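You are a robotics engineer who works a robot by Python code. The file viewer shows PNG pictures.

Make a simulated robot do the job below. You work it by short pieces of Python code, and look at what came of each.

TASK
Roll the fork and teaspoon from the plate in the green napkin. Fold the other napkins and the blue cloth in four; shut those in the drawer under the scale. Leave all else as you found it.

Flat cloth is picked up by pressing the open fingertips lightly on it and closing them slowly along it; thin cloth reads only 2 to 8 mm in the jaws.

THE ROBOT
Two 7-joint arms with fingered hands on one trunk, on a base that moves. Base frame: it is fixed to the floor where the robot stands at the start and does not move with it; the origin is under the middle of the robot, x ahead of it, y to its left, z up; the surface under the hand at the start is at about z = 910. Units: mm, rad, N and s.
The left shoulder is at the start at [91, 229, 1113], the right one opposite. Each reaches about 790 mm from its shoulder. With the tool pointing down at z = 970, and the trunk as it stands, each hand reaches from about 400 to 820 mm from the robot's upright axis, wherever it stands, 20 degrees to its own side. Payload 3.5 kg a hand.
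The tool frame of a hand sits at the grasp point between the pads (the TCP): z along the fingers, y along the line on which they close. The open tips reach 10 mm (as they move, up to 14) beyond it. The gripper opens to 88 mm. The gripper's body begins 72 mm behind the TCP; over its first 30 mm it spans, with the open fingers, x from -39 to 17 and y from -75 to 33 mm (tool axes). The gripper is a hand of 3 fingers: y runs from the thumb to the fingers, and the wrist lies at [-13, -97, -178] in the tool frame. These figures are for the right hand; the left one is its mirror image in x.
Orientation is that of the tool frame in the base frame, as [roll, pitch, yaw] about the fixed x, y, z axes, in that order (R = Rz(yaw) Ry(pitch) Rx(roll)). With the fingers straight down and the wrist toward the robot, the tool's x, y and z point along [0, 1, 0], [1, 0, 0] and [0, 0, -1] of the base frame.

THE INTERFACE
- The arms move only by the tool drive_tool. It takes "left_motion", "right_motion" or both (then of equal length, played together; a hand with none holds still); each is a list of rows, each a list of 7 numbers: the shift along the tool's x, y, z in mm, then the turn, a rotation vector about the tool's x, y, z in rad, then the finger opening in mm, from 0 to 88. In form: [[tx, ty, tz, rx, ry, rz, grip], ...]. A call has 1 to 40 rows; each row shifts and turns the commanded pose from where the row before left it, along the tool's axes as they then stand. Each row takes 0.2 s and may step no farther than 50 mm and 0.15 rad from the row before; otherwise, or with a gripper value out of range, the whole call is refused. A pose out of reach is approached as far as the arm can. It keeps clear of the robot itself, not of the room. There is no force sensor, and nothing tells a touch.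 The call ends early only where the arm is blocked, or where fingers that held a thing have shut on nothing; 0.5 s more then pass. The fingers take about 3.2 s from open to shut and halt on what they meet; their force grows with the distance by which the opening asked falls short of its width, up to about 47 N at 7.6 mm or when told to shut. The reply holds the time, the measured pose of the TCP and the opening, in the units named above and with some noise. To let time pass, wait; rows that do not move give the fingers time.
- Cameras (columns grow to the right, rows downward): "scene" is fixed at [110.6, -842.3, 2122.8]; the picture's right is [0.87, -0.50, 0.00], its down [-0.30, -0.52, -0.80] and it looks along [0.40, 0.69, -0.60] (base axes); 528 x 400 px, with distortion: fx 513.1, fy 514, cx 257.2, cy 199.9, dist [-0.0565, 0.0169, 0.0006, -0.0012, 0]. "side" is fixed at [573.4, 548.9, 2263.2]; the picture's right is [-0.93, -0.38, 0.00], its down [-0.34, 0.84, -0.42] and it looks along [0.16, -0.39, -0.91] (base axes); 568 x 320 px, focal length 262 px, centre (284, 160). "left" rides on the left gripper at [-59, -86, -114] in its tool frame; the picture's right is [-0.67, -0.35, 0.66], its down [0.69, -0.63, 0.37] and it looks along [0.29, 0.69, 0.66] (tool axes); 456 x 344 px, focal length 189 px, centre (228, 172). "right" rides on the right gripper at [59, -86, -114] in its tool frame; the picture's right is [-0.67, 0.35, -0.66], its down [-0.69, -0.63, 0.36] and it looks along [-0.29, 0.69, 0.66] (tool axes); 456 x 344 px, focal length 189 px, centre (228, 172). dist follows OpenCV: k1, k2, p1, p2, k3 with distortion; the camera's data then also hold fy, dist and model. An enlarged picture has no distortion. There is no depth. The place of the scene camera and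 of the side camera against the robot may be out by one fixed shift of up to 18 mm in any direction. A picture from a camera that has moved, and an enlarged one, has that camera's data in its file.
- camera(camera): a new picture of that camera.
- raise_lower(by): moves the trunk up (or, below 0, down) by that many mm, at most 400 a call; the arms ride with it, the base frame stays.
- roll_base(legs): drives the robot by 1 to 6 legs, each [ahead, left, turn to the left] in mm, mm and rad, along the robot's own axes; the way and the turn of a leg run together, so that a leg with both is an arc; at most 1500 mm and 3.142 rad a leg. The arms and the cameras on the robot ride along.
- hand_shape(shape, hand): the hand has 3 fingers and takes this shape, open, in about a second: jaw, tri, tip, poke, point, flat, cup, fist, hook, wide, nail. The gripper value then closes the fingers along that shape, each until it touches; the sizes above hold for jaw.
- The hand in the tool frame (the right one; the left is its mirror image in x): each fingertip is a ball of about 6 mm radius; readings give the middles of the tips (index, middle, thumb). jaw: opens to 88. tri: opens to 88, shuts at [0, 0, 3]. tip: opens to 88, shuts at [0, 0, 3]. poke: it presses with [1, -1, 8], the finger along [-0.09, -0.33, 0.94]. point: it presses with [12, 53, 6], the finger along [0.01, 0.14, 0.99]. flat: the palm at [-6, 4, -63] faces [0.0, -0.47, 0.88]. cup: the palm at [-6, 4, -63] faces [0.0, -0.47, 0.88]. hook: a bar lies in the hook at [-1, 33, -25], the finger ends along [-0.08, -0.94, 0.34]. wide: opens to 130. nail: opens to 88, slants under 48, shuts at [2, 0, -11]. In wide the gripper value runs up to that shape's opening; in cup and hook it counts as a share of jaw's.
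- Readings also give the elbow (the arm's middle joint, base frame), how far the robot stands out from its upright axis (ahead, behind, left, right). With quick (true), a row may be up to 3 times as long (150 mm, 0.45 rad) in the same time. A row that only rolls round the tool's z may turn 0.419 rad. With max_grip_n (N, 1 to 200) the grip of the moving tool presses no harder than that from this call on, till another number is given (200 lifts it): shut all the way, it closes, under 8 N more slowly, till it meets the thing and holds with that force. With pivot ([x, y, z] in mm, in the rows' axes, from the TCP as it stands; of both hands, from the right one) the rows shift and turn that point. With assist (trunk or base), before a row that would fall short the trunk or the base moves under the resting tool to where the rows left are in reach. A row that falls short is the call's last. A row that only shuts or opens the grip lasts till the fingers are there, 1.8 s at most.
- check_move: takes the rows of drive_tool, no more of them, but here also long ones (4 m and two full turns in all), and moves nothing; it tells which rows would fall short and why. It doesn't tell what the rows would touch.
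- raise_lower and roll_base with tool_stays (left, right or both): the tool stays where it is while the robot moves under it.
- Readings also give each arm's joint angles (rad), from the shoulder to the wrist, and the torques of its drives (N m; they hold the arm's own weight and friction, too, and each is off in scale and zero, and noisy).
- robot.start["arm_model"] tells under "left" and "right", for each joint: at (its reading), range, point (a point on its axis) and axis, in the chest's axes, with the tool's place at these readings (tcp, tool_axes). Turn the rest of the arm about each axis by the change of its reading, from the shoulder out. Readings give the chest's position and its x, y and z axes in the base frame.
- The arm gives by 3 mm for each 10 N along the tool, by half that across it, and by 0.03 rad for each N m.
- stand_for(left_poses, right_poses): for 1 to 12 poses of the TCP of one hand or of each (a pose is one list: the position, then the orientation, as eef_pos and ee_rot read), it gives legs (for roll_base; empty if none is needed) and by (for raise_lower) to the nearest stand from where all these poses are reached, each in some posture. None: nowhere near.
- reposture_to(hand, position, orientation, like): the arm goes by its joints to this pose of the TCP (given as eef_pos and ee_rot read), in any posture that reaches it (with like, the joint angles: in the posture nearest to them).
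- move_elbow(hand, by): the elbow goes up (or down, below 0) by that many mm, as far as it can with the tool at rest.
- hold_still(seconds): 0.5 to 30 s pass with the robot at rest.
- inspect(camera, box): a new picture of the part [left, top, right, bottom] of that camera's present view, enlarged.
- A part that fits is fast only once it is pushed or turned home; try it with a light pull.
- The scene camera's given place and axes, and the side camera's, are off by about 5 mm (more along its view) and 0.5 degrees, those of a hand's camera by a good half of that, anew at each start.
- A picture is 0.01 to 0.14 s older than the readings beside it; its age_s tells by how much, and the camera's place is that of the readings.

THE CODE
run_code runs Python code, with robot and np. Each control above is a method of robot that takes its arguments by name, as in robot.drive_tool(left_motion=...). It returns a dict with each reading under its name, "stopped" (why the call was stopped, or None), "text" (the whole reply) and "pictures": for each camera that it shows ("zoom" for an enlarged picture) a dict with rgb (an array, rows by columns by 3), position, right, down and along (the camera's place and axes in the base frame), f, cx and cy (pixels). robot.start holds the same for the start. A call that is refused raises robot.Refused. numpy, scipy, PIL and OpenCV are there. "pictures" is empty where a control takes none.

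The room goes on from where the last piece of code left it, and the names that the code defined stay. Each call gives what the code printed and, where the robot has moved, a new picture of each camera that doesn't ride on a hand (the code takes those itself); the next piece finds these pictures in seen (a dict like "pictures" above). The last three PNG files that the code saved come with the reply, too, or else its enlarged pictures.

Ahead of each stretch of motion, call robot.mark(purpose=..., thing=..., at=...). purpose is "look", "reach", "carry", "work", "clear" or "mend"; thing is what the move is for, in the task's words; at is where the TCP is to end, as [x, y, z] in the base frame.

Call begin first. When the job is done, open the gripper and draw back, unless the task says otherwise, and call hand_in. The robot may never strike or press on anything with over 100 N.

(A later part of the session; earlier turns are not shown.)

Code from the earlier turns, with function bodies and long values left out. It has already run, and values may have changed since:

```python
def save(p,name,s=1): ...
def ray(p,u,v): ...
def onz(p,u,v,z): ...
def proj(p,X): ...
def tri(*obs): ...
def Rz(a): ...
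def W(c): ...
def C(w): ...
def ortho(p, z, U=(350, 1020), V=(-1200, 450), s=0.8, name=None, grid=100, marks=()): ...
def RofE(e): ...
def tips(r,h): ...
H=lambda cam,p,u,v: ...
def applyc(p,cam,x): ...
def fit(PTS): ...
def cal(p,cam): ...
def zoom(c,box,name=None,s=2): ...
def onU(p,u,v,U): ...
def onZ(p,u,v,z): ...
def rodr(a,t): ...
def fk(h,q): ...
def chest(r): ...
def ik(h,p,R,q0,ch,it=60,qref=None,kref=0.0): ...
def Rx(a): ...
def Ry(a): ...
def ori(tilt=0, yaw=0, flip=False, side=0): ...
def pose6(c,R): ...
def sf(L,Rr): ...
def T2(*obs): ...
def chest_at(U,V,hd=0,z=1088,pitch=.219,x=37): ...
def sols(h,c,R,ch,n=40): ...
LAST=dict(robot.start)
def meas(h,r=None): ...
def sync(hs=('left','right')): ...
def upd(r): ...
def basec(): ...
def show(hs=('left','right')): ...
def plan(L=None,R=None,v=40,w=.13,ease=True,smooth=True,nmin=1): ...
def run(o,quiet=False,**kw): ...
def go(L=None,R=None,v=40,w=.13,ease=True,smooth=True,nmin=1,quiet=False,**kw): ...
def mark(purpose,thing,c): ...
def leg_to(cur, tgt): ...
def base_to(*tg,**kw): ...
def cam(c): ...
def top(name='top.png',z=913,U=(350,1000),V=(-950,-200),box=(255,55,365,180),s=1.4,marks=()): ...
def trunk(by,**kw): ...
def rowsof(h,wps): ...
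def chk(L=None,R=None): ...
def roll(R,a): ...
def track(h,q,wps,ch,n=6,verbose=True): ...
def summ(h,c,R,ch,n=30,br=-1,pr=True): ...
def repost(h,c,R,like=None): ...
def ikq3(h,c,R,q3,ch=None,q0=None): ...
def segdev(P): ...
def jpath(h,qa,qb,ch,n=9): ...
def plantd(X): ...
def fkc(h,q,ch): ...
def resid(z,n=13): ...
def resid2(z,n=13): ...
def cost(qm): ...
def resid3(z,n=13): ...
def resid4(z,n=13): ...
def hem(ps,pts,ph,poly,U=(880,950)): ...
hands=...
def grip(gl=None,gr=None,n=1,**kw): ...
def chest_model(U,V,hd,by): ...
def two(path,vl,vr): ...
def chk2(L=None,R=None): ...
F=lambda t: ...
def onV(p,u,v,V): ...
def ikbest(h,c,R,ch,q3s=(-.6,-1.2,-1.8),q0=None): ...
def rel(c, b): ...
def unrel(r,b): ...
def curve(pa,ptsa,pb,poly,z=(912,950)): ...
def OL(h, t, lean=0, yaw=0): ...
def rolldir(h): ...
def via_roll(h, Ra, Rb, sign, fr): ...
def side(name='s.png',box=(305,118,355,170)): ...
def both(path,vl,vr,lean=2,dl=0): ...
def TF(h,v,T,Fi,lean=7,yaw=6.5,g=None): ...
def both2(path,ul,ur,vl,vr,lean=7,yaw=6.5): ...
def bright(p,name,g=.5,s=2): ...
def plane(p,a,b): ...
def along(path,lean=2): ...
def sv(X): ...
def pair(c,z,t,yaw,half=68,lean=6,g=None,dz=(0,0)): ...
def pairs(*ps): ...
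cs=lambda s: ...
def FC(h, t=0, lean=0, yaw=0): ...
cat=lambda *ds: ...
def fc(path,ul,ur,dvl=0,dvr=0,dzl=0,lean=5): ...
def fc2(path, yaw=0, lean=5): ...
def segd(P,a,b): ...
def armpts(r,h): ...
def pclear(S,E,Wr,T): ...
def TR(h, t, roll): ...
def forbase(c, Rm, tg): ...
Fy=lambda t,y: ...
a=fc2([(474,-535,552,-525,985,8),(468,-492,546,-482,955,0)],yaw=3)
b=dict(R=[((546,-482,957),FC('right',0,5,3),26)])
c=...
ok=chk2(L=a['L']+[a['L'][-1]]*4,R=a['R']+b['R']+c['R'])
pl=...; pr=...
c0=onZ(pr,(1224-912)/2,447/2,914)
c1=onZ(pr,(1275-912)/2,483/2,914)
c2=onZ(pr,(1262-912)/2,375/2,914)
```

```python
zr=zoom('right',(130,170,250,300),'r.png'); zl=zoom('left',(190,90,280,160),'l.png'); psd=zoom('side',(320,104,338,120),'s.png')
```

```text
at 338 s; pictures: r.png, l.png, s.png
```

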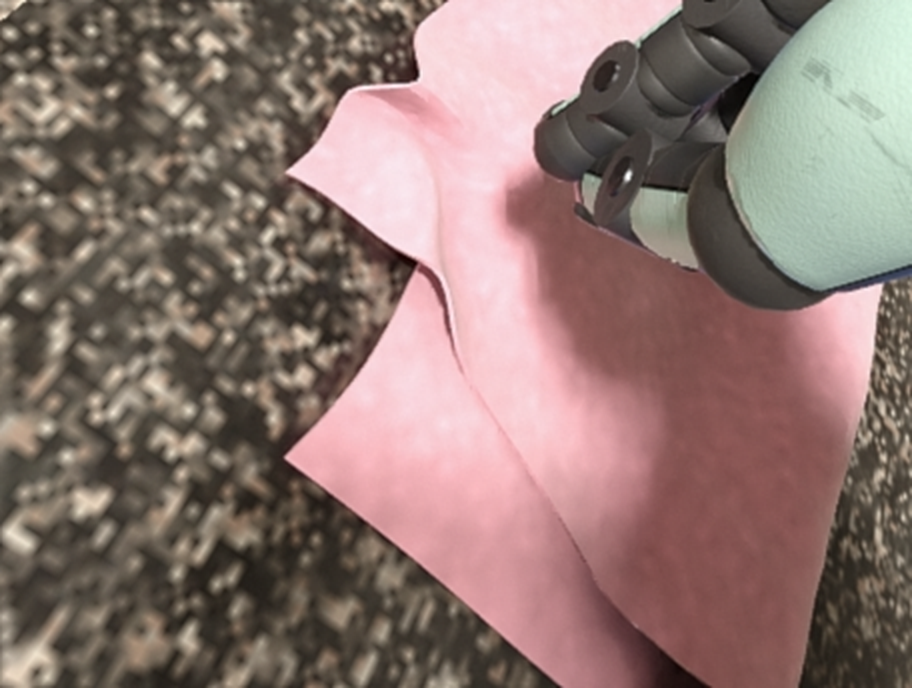

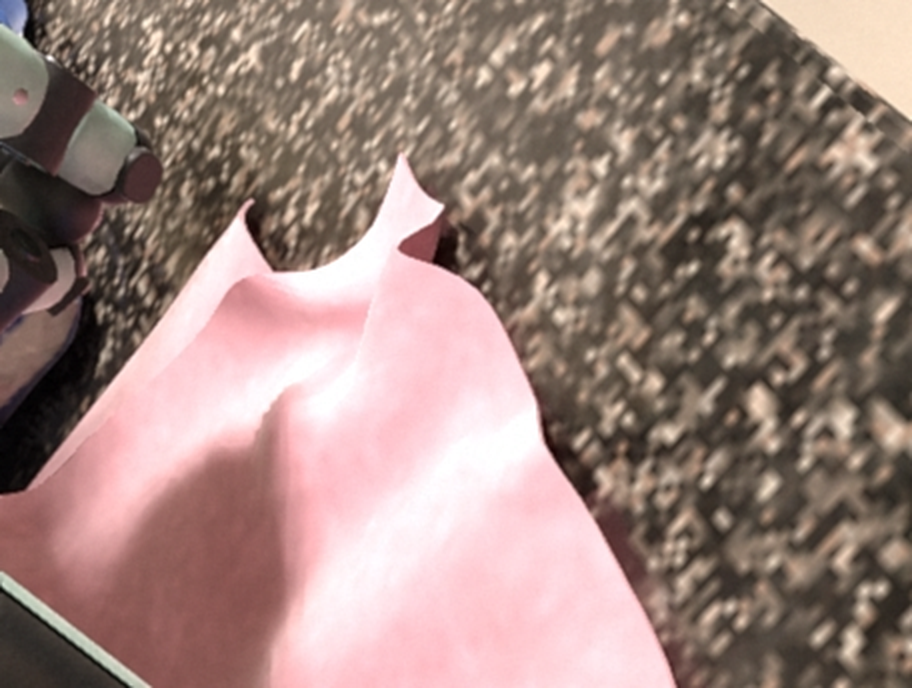

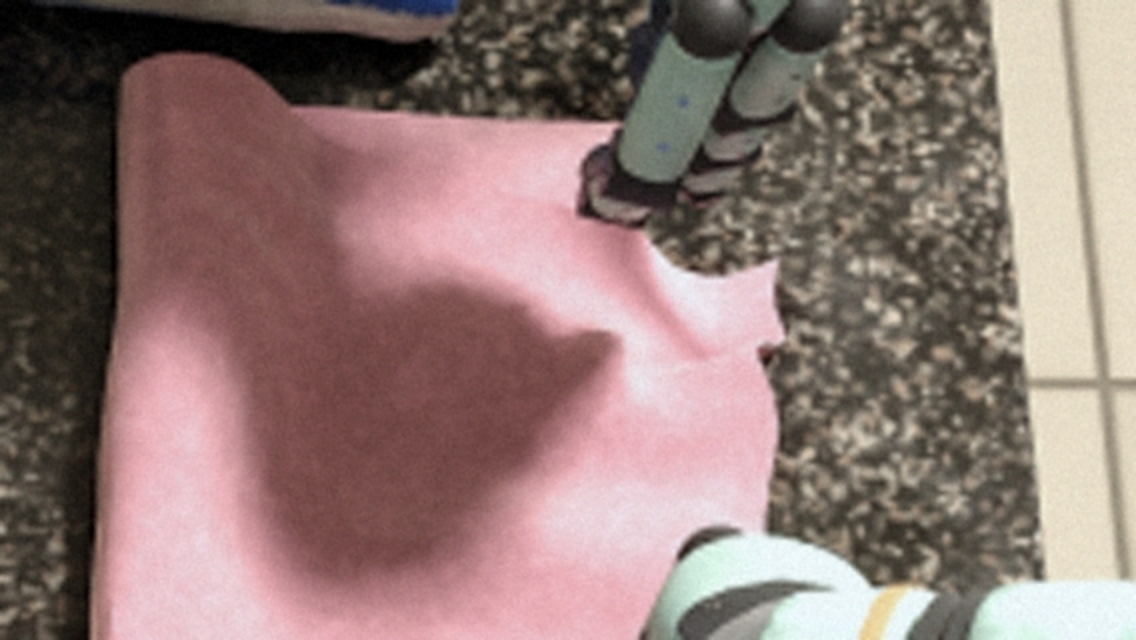

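```python
c0,e=T2((zr,286,174),(zl,403,152),(psd,778,258)); print(c0,e)
print(T2((zr,348,92),(zl,445,207),(psd,783,340)))
print(T2((zr,442,283),(zl,247,277)))
th=np.array([c0[0]+18,c0[1]+5]); tc=th+24*np.array([.14,.99]); print(tc)
go(R=[((*(tc+[2,-4]),945),FC('right',0,3,-8),36),((*tc,932),FC('right',0,3,-8),36),((*tc,920.3),FC('right',0,3,-8),36)],v=5)
print(C(tips(LAST,'right')))
zr=zoom('right',(130,140,270,280),'r0.png')
grip(None,0,n=3,max_grip_n=6)
print(C(tips(LAST,'right')))
zr=zoom('right',(130,140,270,280),'r.png'); zl=zoom('left',(170,80,280,170),'l.png')
```

```text
[ 432.01 -662.05  912.72] [1.1, 1.6, 1.2]
(array([ 432.01, -642.79,  913.09]), [1.2, 1.7, 1.2])
(array([ 461.42, -664.19,  920.77]), [0.9, 0.9])
[ 453.37 -633.29]
t 340.2 stopped None base [  28.88 -564.16    0.01] chest [  32.65 -562.72 1190.1 ] pitch 0.098
  right [ 453.95 -632.24  920.7 ] off [0.57 1.06 0.4 ] ang 0.005 g 36.5 q [ 1.36  1.02 -1.47  1.98  1.71 -0.74 -0.06] elb [ 331. -981. 1185.]
[[ 452.21 -608.77  916.93]
 [ 466.43 -610.32  919.16]
 [ 450.58 -656.9   918.31]]
t 343.0 stopped None base [  28.88 -564.16    0.01] chest [  31.77 -562.49 1190.1 ] pitch 0.098
  right [ 453.67 -632.13  921.8 ] off [0.29 1.16 1.5 ] ang 0.007 g 0.0 q [ 1.36  1.03 -1.47  1.98  1.72 -0.74 -0.06] elb [ 331. -982. 1186.]
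[[ 449.56 -627.6   917.57]
 [ 465.29 -632.79  918.1 ]
 [ 453.45 -639.65  917.89]]
at 343 s; pictures: scene, side, r0.png, r.png, l.png
```

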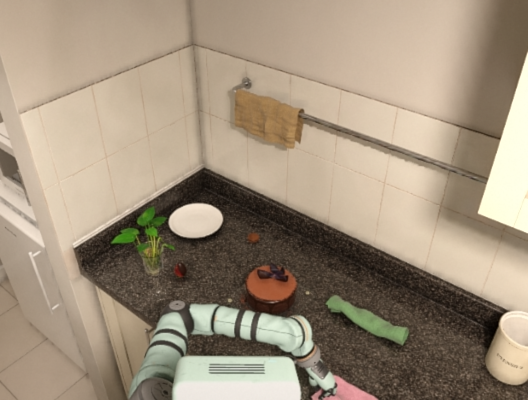

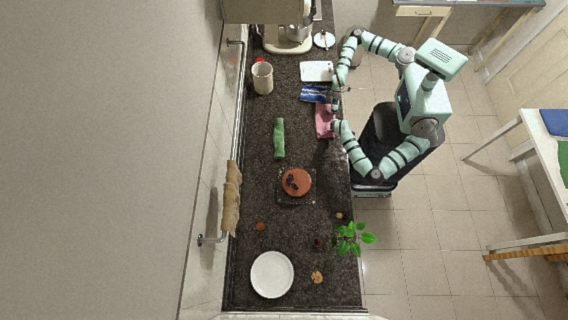

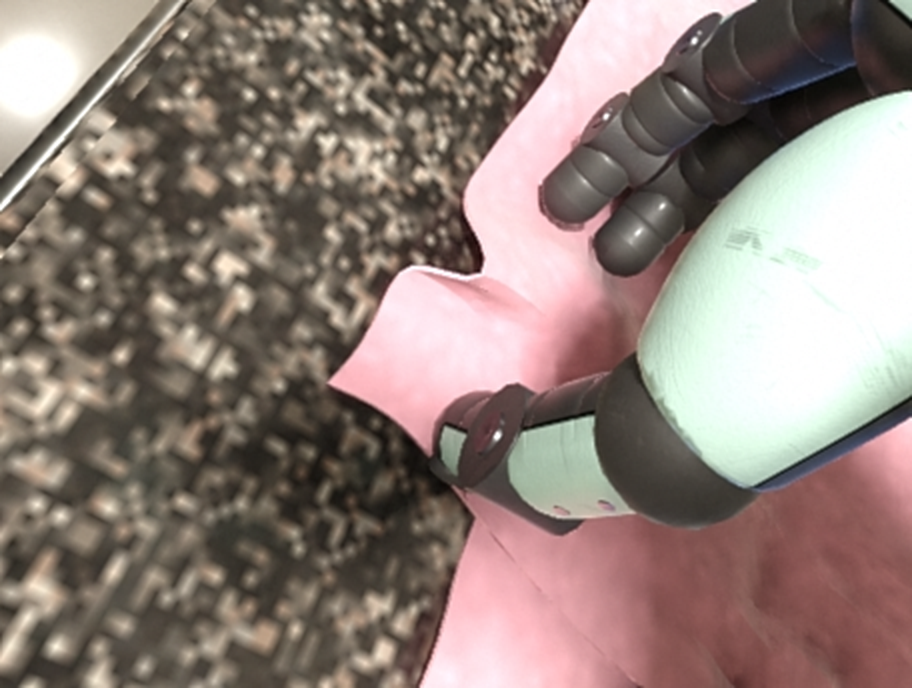

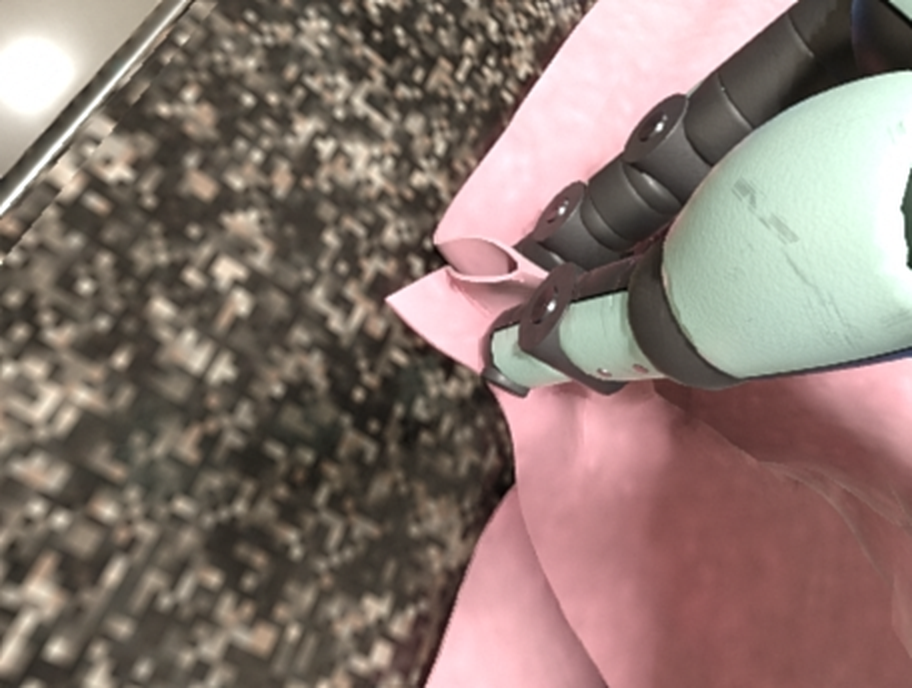

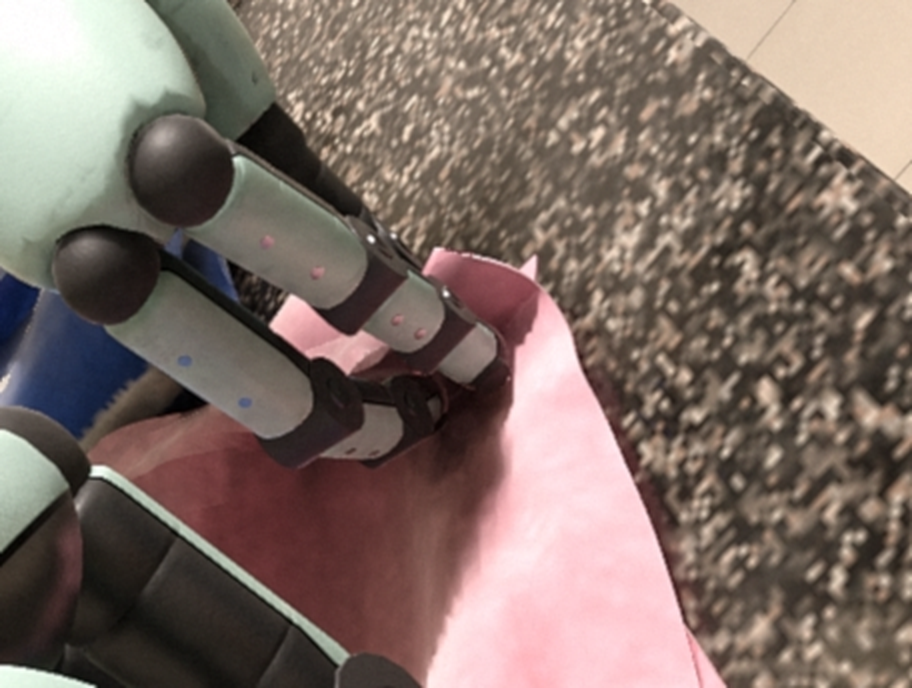

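```python
def GH(h,t,lean=45,yaw=0): return OL(h,t,lean,yaw)
L_=[((468,-488,975),FC('left',-5,5,10)),((475,-476,1060),OL('left',5,22,-40)),((485,-471,1172),GH('left',15))]
R_=[((458,-640,960),FC('right',5,3,-15)),((472,-648,1055),OL('right',5,22,40)),((485,-651,1172),GH('right',15))]
ok=chk2(L=L_,R=R_); print(ok)
if ok:
    mark('mend','pink napkin: hang it out flat',(485,-471,1172))
    go(L=L_[:1],R=R_[:1],v=14,quiet=True)
    hands('h.png')
    go(L=L_[1:],R=R_[1:],v=25)
    pl=cam('left'); pr=cam('right'); save(np.hstack([pl['rgb'],pr['rgb']]),'lr.png',2)
    psd=zoom('side',(295,75,365,150),'s.png')
```

```text
True
t 347.3 stopped None base [  28.88 -564.16    0.01] chest [  32.02 -562.69 1189.7 ] pitch 0.098
  left [ 483.4 -471.9 1172.4] off [-1.6 -0.9  0.4] ang 0.005 g 0.0 q [ 1.1   1.28 -0.66  2.36  1.22 -1.04  1.98] elb [ 258.  -76. 1192.]
  right [ 486.09 -650.31 1171.6 ] off [ 1.09  0.69 -0.4 ] ang 0.005 g 0.0 q [ 1.49  1.45 -1.14  2.37  1.06 -0.8   2.15] elb [  247. -1049.  1267.]
at 349 s; pictures: scene, side, h.png, lr.png, s.png
```

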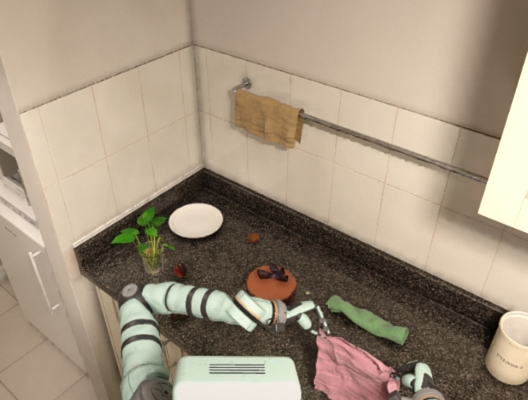

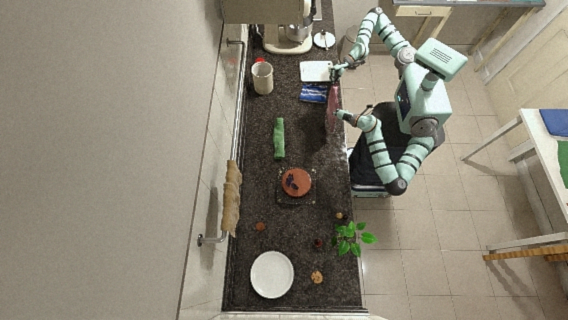

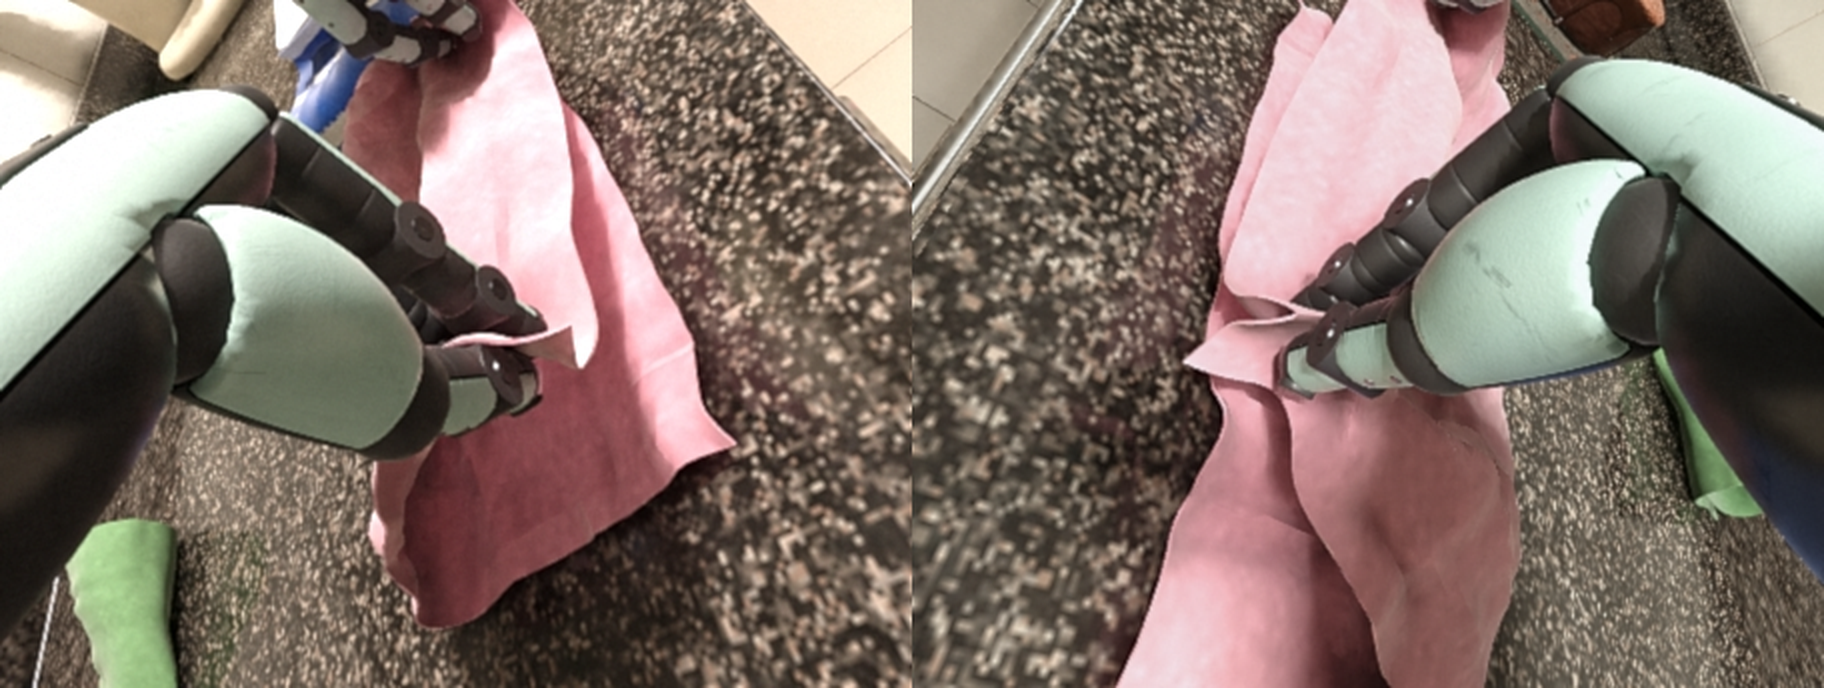

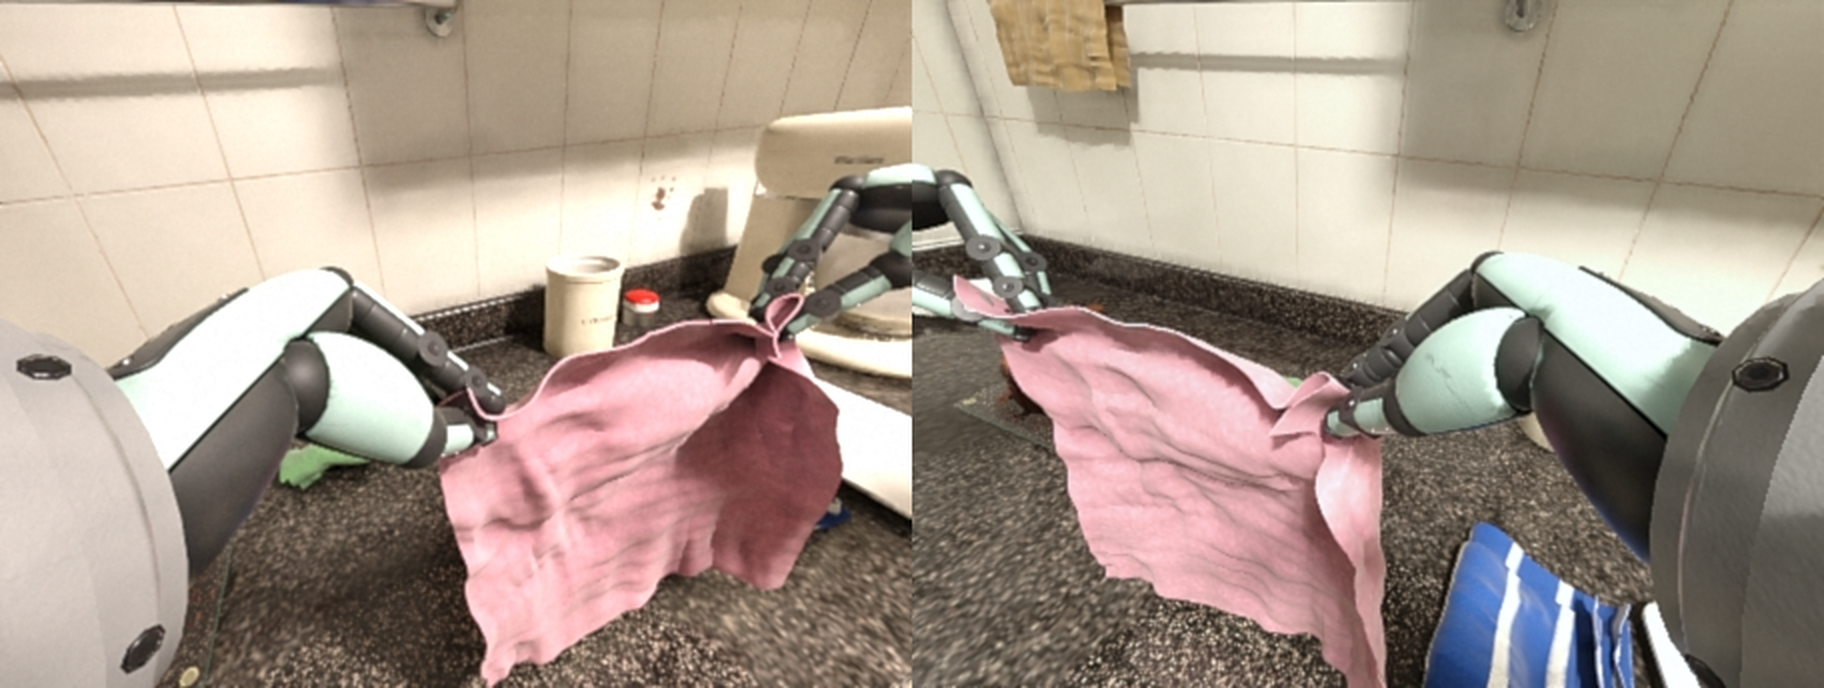

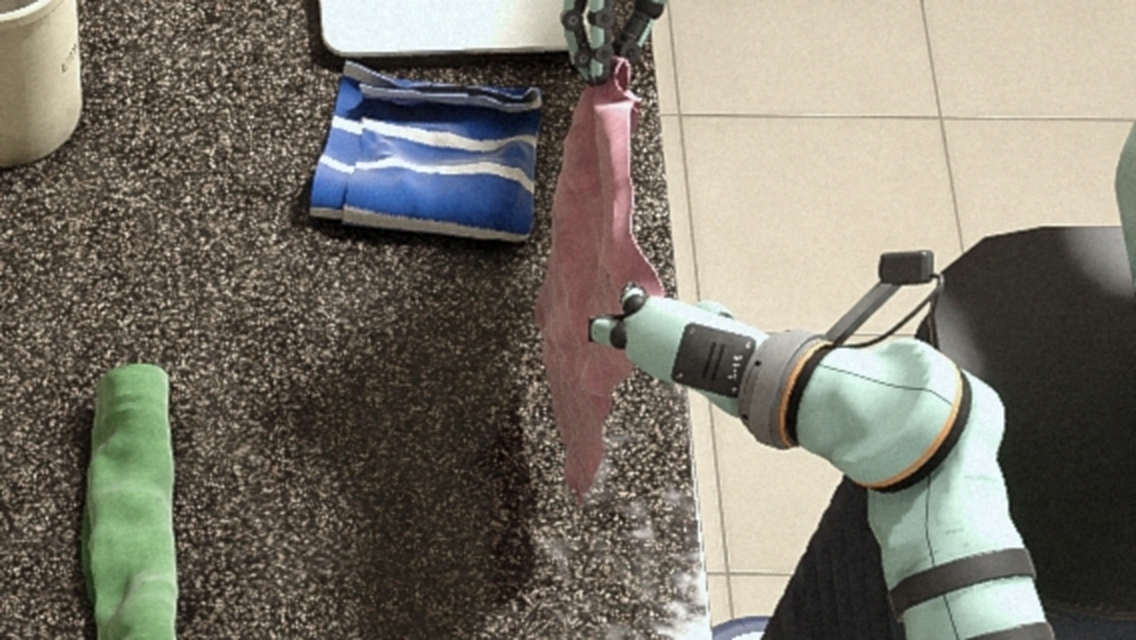

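```python
mark('carry','pink napkin',(365,-471,1165))
base_to((-95,-560,0))
print(C(meas('left')[0]),C(meas('right')[0]))
L_=[((352,-469,1160),OL('left',0,25,-65))]; R_=[((352,-649,1160),FC('right',8,-10,0))]
ok=chk2(L=L_,R=R_); print(ok)
if ok:
    go(L=L_,R=R_,v=25)
    pl=cam('left'); pr=cam('right'); save(np.hstack([pl['rgb'],pr['rgb']]),'lr.png',2)
    psd=zoom('side',(310,75,380,150),'s.png')
```

```text
t 351.4 stopped None base [ -93.   -556.71   -0.  ] chest [ -93.35 -558.72 1189.8 ] pitch 0.097
  left [ 358.99 -470.44 1172.4 ] off [0. 0. 0.] ang 0.000 g 0.0 q [ 1.1   1.28 -0.66  2.36  1.22 -1.04  1.97] elb [ 137.  -73. 1192.]
  right [ 360.93 -648.89 1171.7 ] off [0. 0. 0.] ang 0.000 g 0.0 q [ 1.49  1.45 -1.14  2.37  1.06 -0.8   2.14] elb [  121. -1046.  1267.]
[ 358.99 -470.44 1172.4 ] [ 360.93 -648.89 1171.7 ]
True
t 354.8 stopped None base [ -92.78 -556.69   -0.  ] chest [ -90.47 -558.76 1190.7 ] pitch 0.099
  left [ 352.55 -470.75 1160.7 ] off [ 0.55 -1.75  0.7 ] ang 0.010 g 0.0 q [ 1.41  1.02 -0.81  1.68  2.56 -1.57  0.47] elb [ 209. -144. 1215.]
  right [ 353.11 -646.09 1161.1 ] off [1.11 2.91 1.1 ] ang 0.014 g 0.0 q [ 1.56  1.08 -1.04  1.65  2.75 -1.46 -0.2 ] elb [ 204. -975. 1252.]
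at 355 s; pictures: scene, side, lr.png, s.png
```

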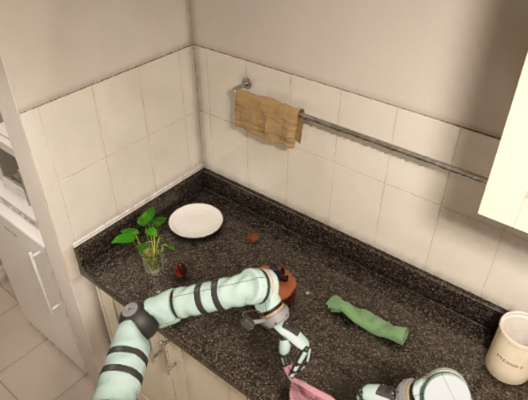

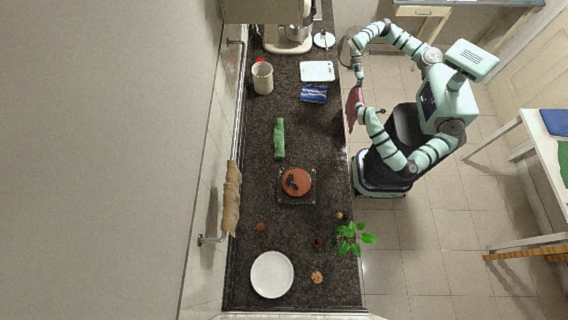

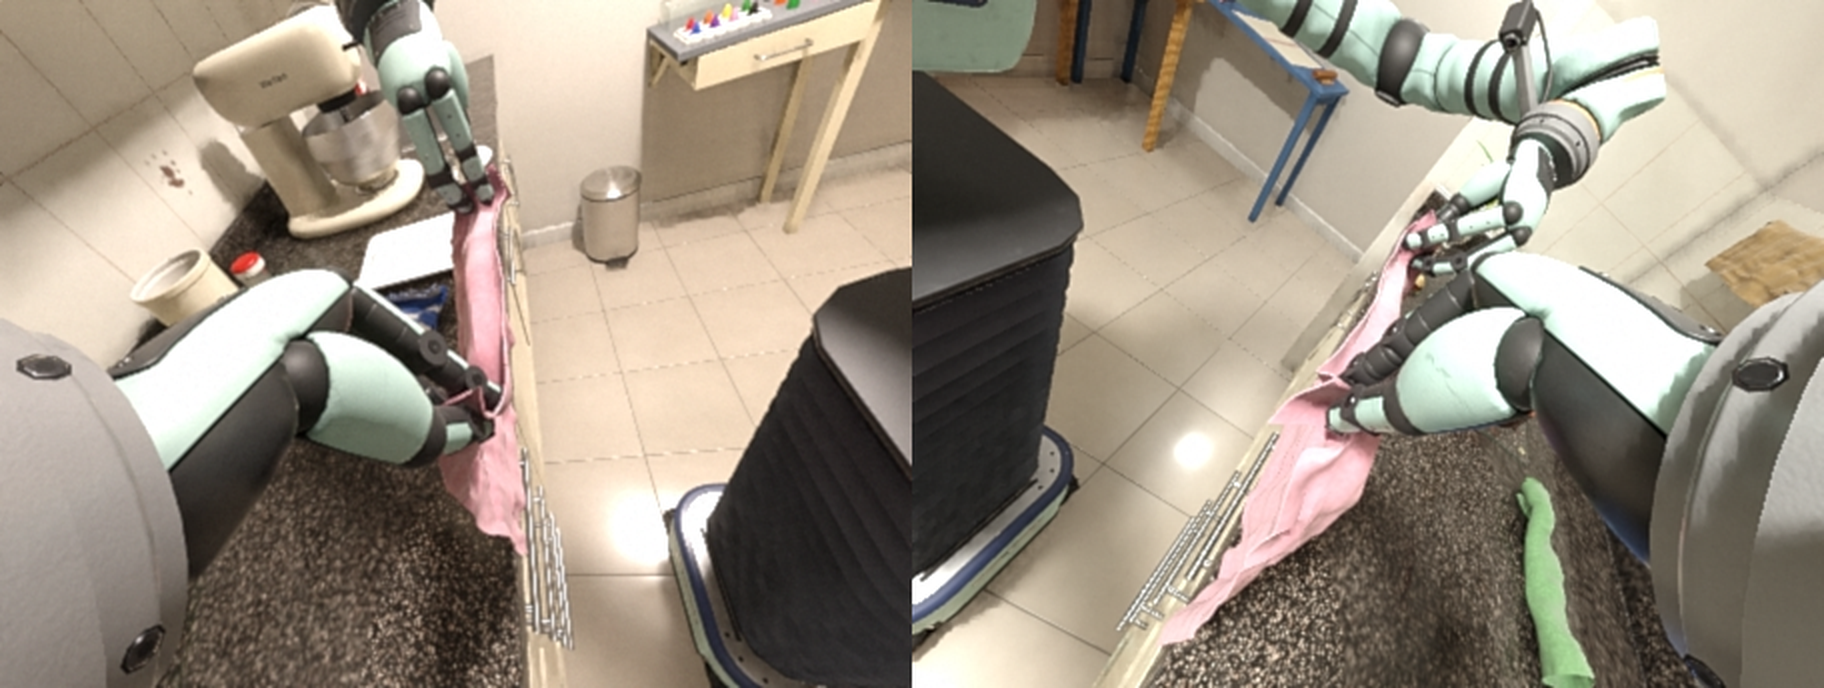

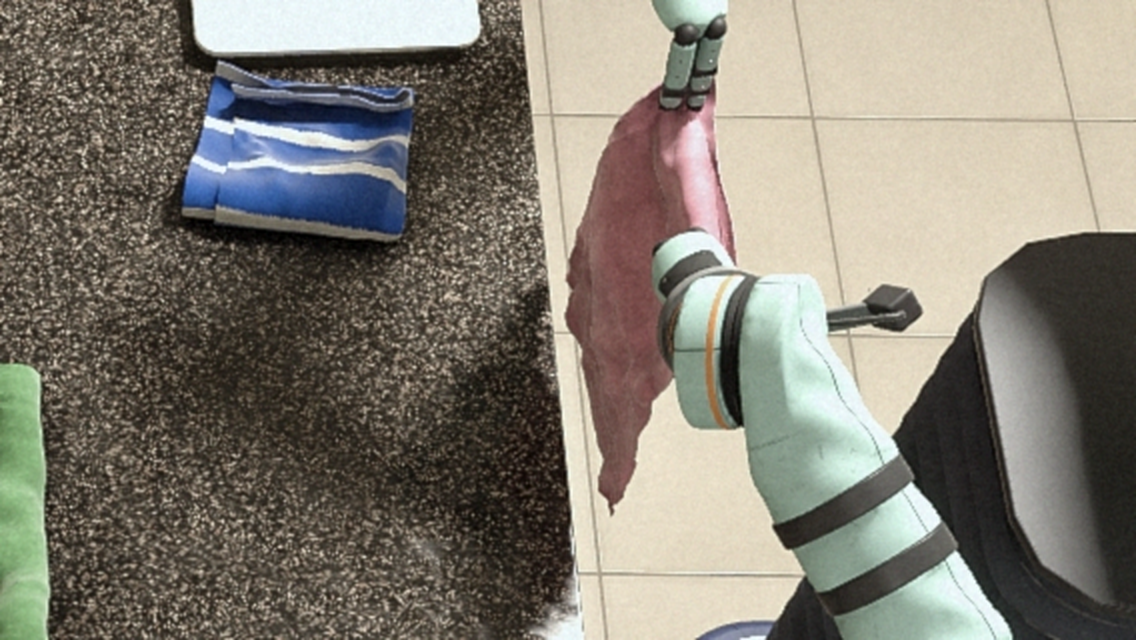

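```python
print('L',T2((pl,526/2,556/2),(psd,612,516)))
print('R',onU(pr,(1161-912)/2,644/2,350),onU(pr,(1161-912)/2,644/2,360))
z1=zoom('left',(225,60,295,170),'l.png'); z2=zoom('left',(240,210,310,344),'l2.png'); ps=zoom('scene',(250,340,370,400),'sc.png')
```

```text
L (array([ 368.42, -460.53,  948.27]), [0.9, 0.9])
R [ 350.   -718.59 1069.69] [ 360.   -709.23 1009.16]
at 355 s; pictures: l.png, l2.png, sc.png
```

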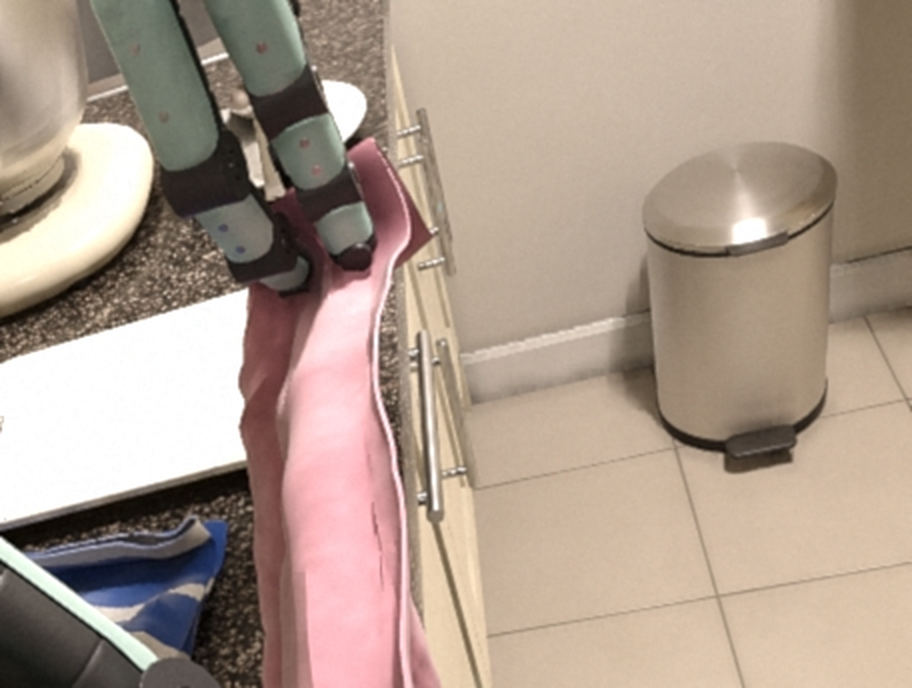

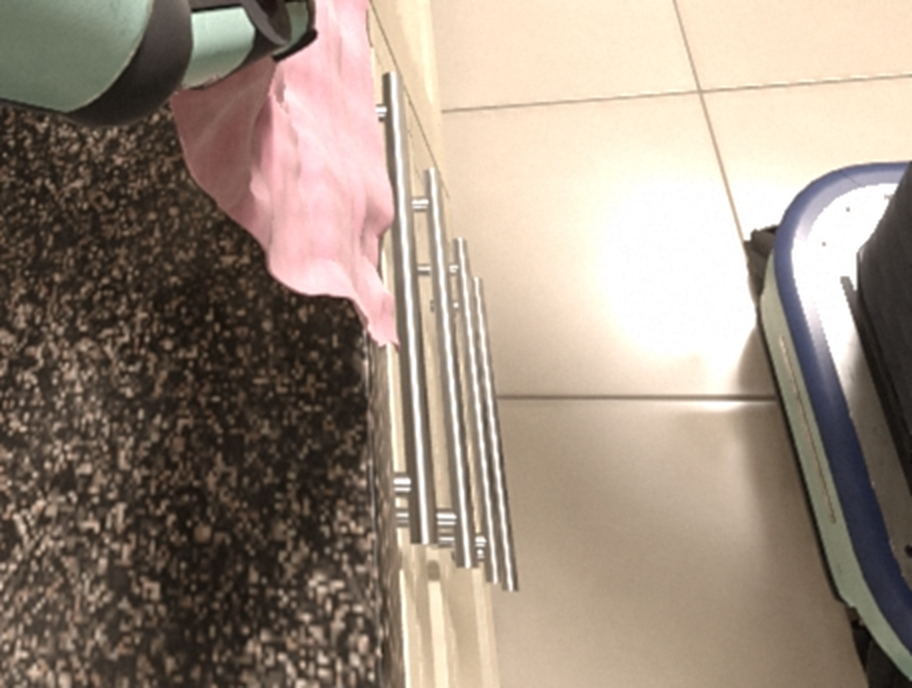

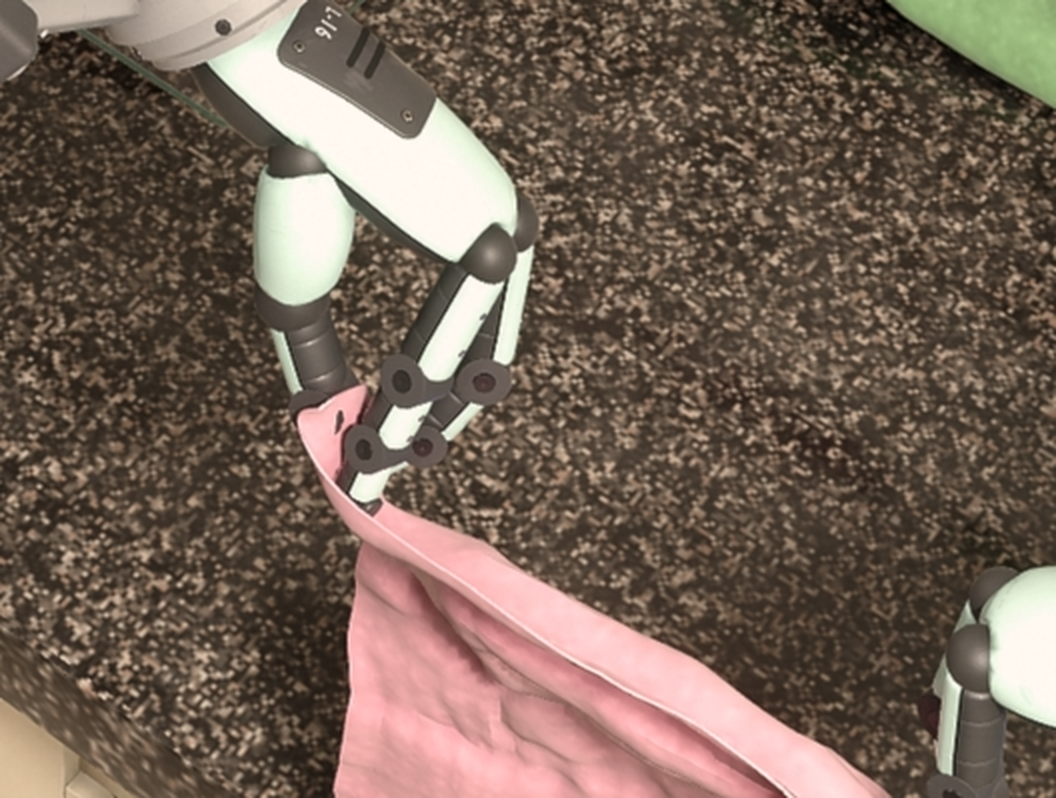

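```python
print('handle',[onZ(z1,u/2,v/2,800).round() for u,v in((423,332),(437,520))],[onZ(z2,u/2,v/2,800).round() for u,v in((390,73),(424,543))])
sync()
vl,vr=-458,-638
oL=lambda t,l:FC('left',-t,l,0); oR=lambda t,l:FC('right',t,l,0)
L_=[((348,vl,1112),OL('left',0,20,-72)),((400,vl,1080),oL(12,0)),((462,vl,1012),oL(10,4))]
R_=[((348,vr,1112),oR(8,-6)),((400,vr,1080),oR(8,0)),((462,vr,1012),oR(8,4))]
if chk2(L=L_,R=R_):
    mark('work','pink napkin: fold in half',(385,vl,930))
    go(L=L_,R=R_,v=22)
    pl=cam('left'); pr=cam('right'); save(np.hstack([pl['rgb'],pr['rgb']]),'lr.png',2)
    psd=zoom('side',(310,90,365,150),'s.png')
```

```text
handle [array([  392., -1164.,   800.]), array([ 389., -956.,  800.])] [array([ 388., -622.,  800.]), array([ 386., -422.,  800.])]
t 357.8 stopped None base [ -92.78 -556.69   -0.  ] chest [ -89.84 -558.79 1189.  ] pitch 0.100
  left [ 462.52 -457.95 1011.8 ] off [ 0.52  0.05 -0.2 ] ang 0.003 g 0.0 q [ 1.12  0.73 -0.65  1.35  2.2  -1.54 -0.5 ] elb [ 220. -186. 1105.]
  right [ 460.61 -639.41 1011.4 ] off [-1.39 -1.41 -0.6 ] ang 0.007 g 0.0 q [ 1.34  0.84 -1.06  1.36  2.37 -1.25 -0.63] elb [ 231. -937. 1166.]
at 358 s; pictures: scene, side, lr.png, s.png
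```

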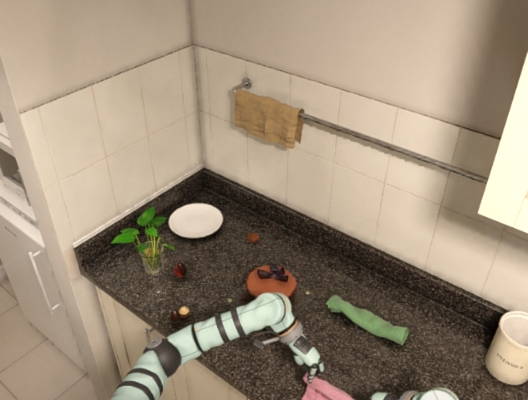

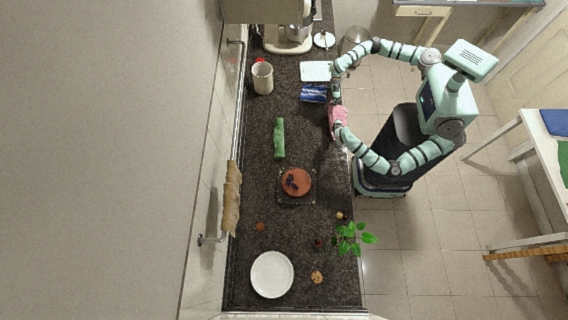

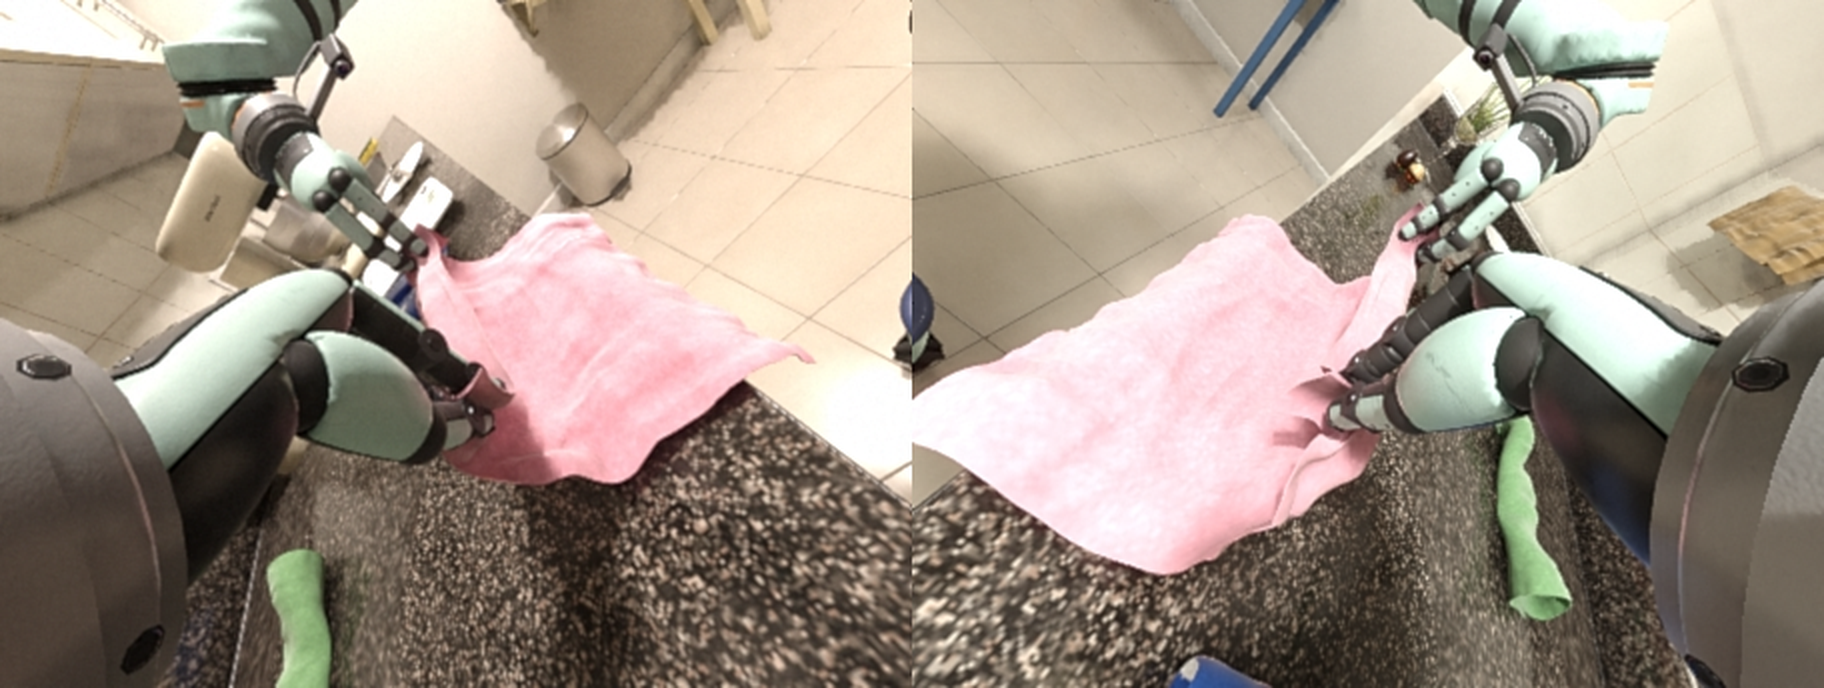

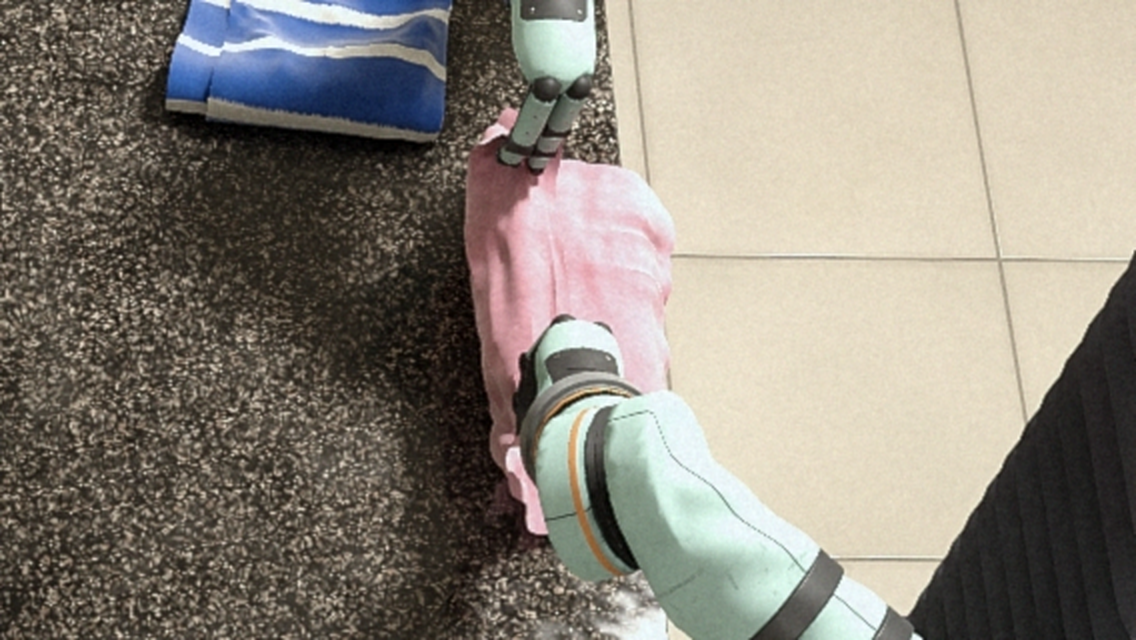

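```python
print('left corner',onZ(pl,815/2,364/2,905),onZ(pl,815/2,364/2,895),'edge',onZ(pl,748/2,381/2,912),'foot',onZ(pl,625/2,483/2,913))
print(T2((pl,815/2,364/2),(pr,(1240-912)/2,215/2)))
print('right: edge',onZ(pr,(975-912)/2,470/2,912),'foot',onZ(pr,(1160-912)/2,574/2,913))
for u,v in((672,240),(668,300),(640,175)): print(onZ(psd,u/2,v/2,905))
z1=zoom('left',(250,90,430,210),'l.png'); z2=zoom('right',(0,95,200,290),'r.png')
```

```text
left corner [ 361.94 -442.68  905.  ] [ 360.17 -447.14  895.  ] edge [ 383.89 -450.67  912.  ] foot [ 457.8  -447.64  913.  ]
(array([ 358.12, -448.21,  892.94]), [1.7, 1.7])
right: edge [ 386.23 -695.9   912.  ] foot [ 464.91 -693.18  913.  ]
[ 359.12 -648.75  905.  ]
[ 364.98 -607.21  905.  ]
[ 373.97 -694.51  905.  ]
at 358 s; pictures: l.png, r.png
```

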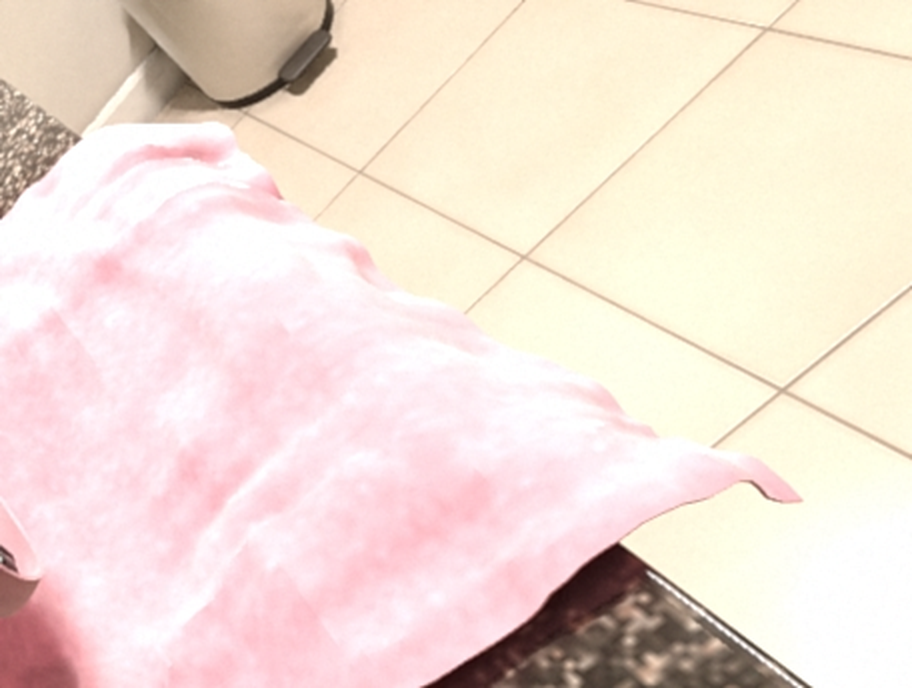

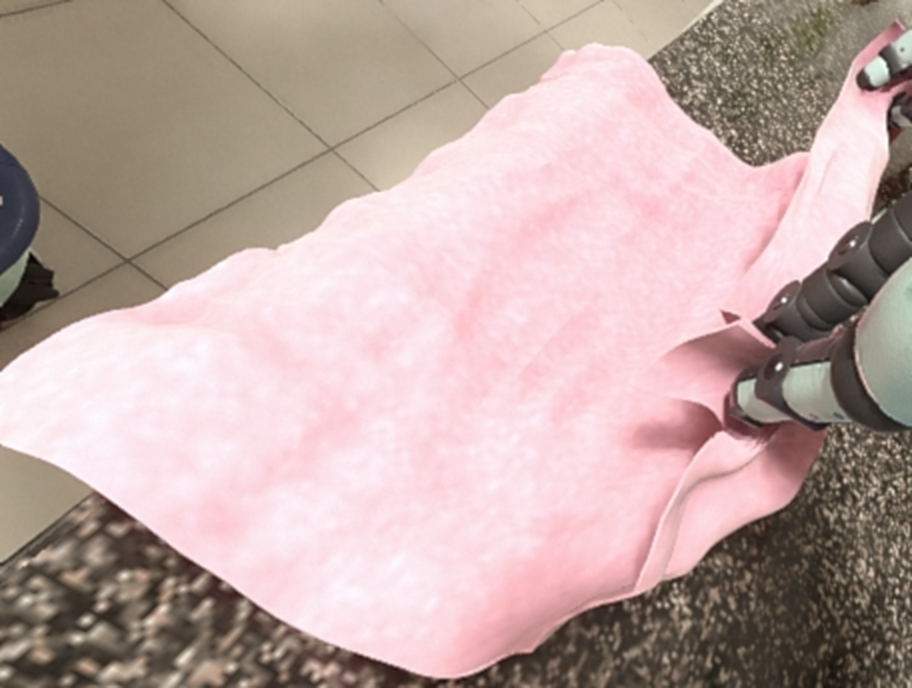

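```python
go(L=[((484,vl-2,1010),oL(10,4))],R=[((488,vr-2,1010),oR(8,4))],v=10)
z1=zoom('left',(230,80,430,260),'l.png'); z2=zoom('right',(0,95,200,300),'r.png'); psd=zoom('side',(315,100,355,145),'s.png')
```

```text
t 359.3 stopped None base [ -92.78 -556.69   -0.  ] chest [ -89.49 -558.71 1188.9 ] pitch 0.101
  left [ 484.51 -460.11 1010.  ] off [ 0.51 -0.11  0.  ] ang 0.004 g 0.0 q [ 1.17  0.68 -0.65  1.21  2.21 -1.57 -0.56] elb [ 231. -205. 1111.]
  right [ 487.24 -641.22 1009.7 ] off [-0.76 -1.22 -0.3 ] ang 0.008 g 0.0 q [ 1.36  0.76 -1.05  1.18  2.4  -1.32 -0.69] elb [ 241. -915. 1164.]
at 359 s; pictures: scene, side, l.png, r.png, s.png
```

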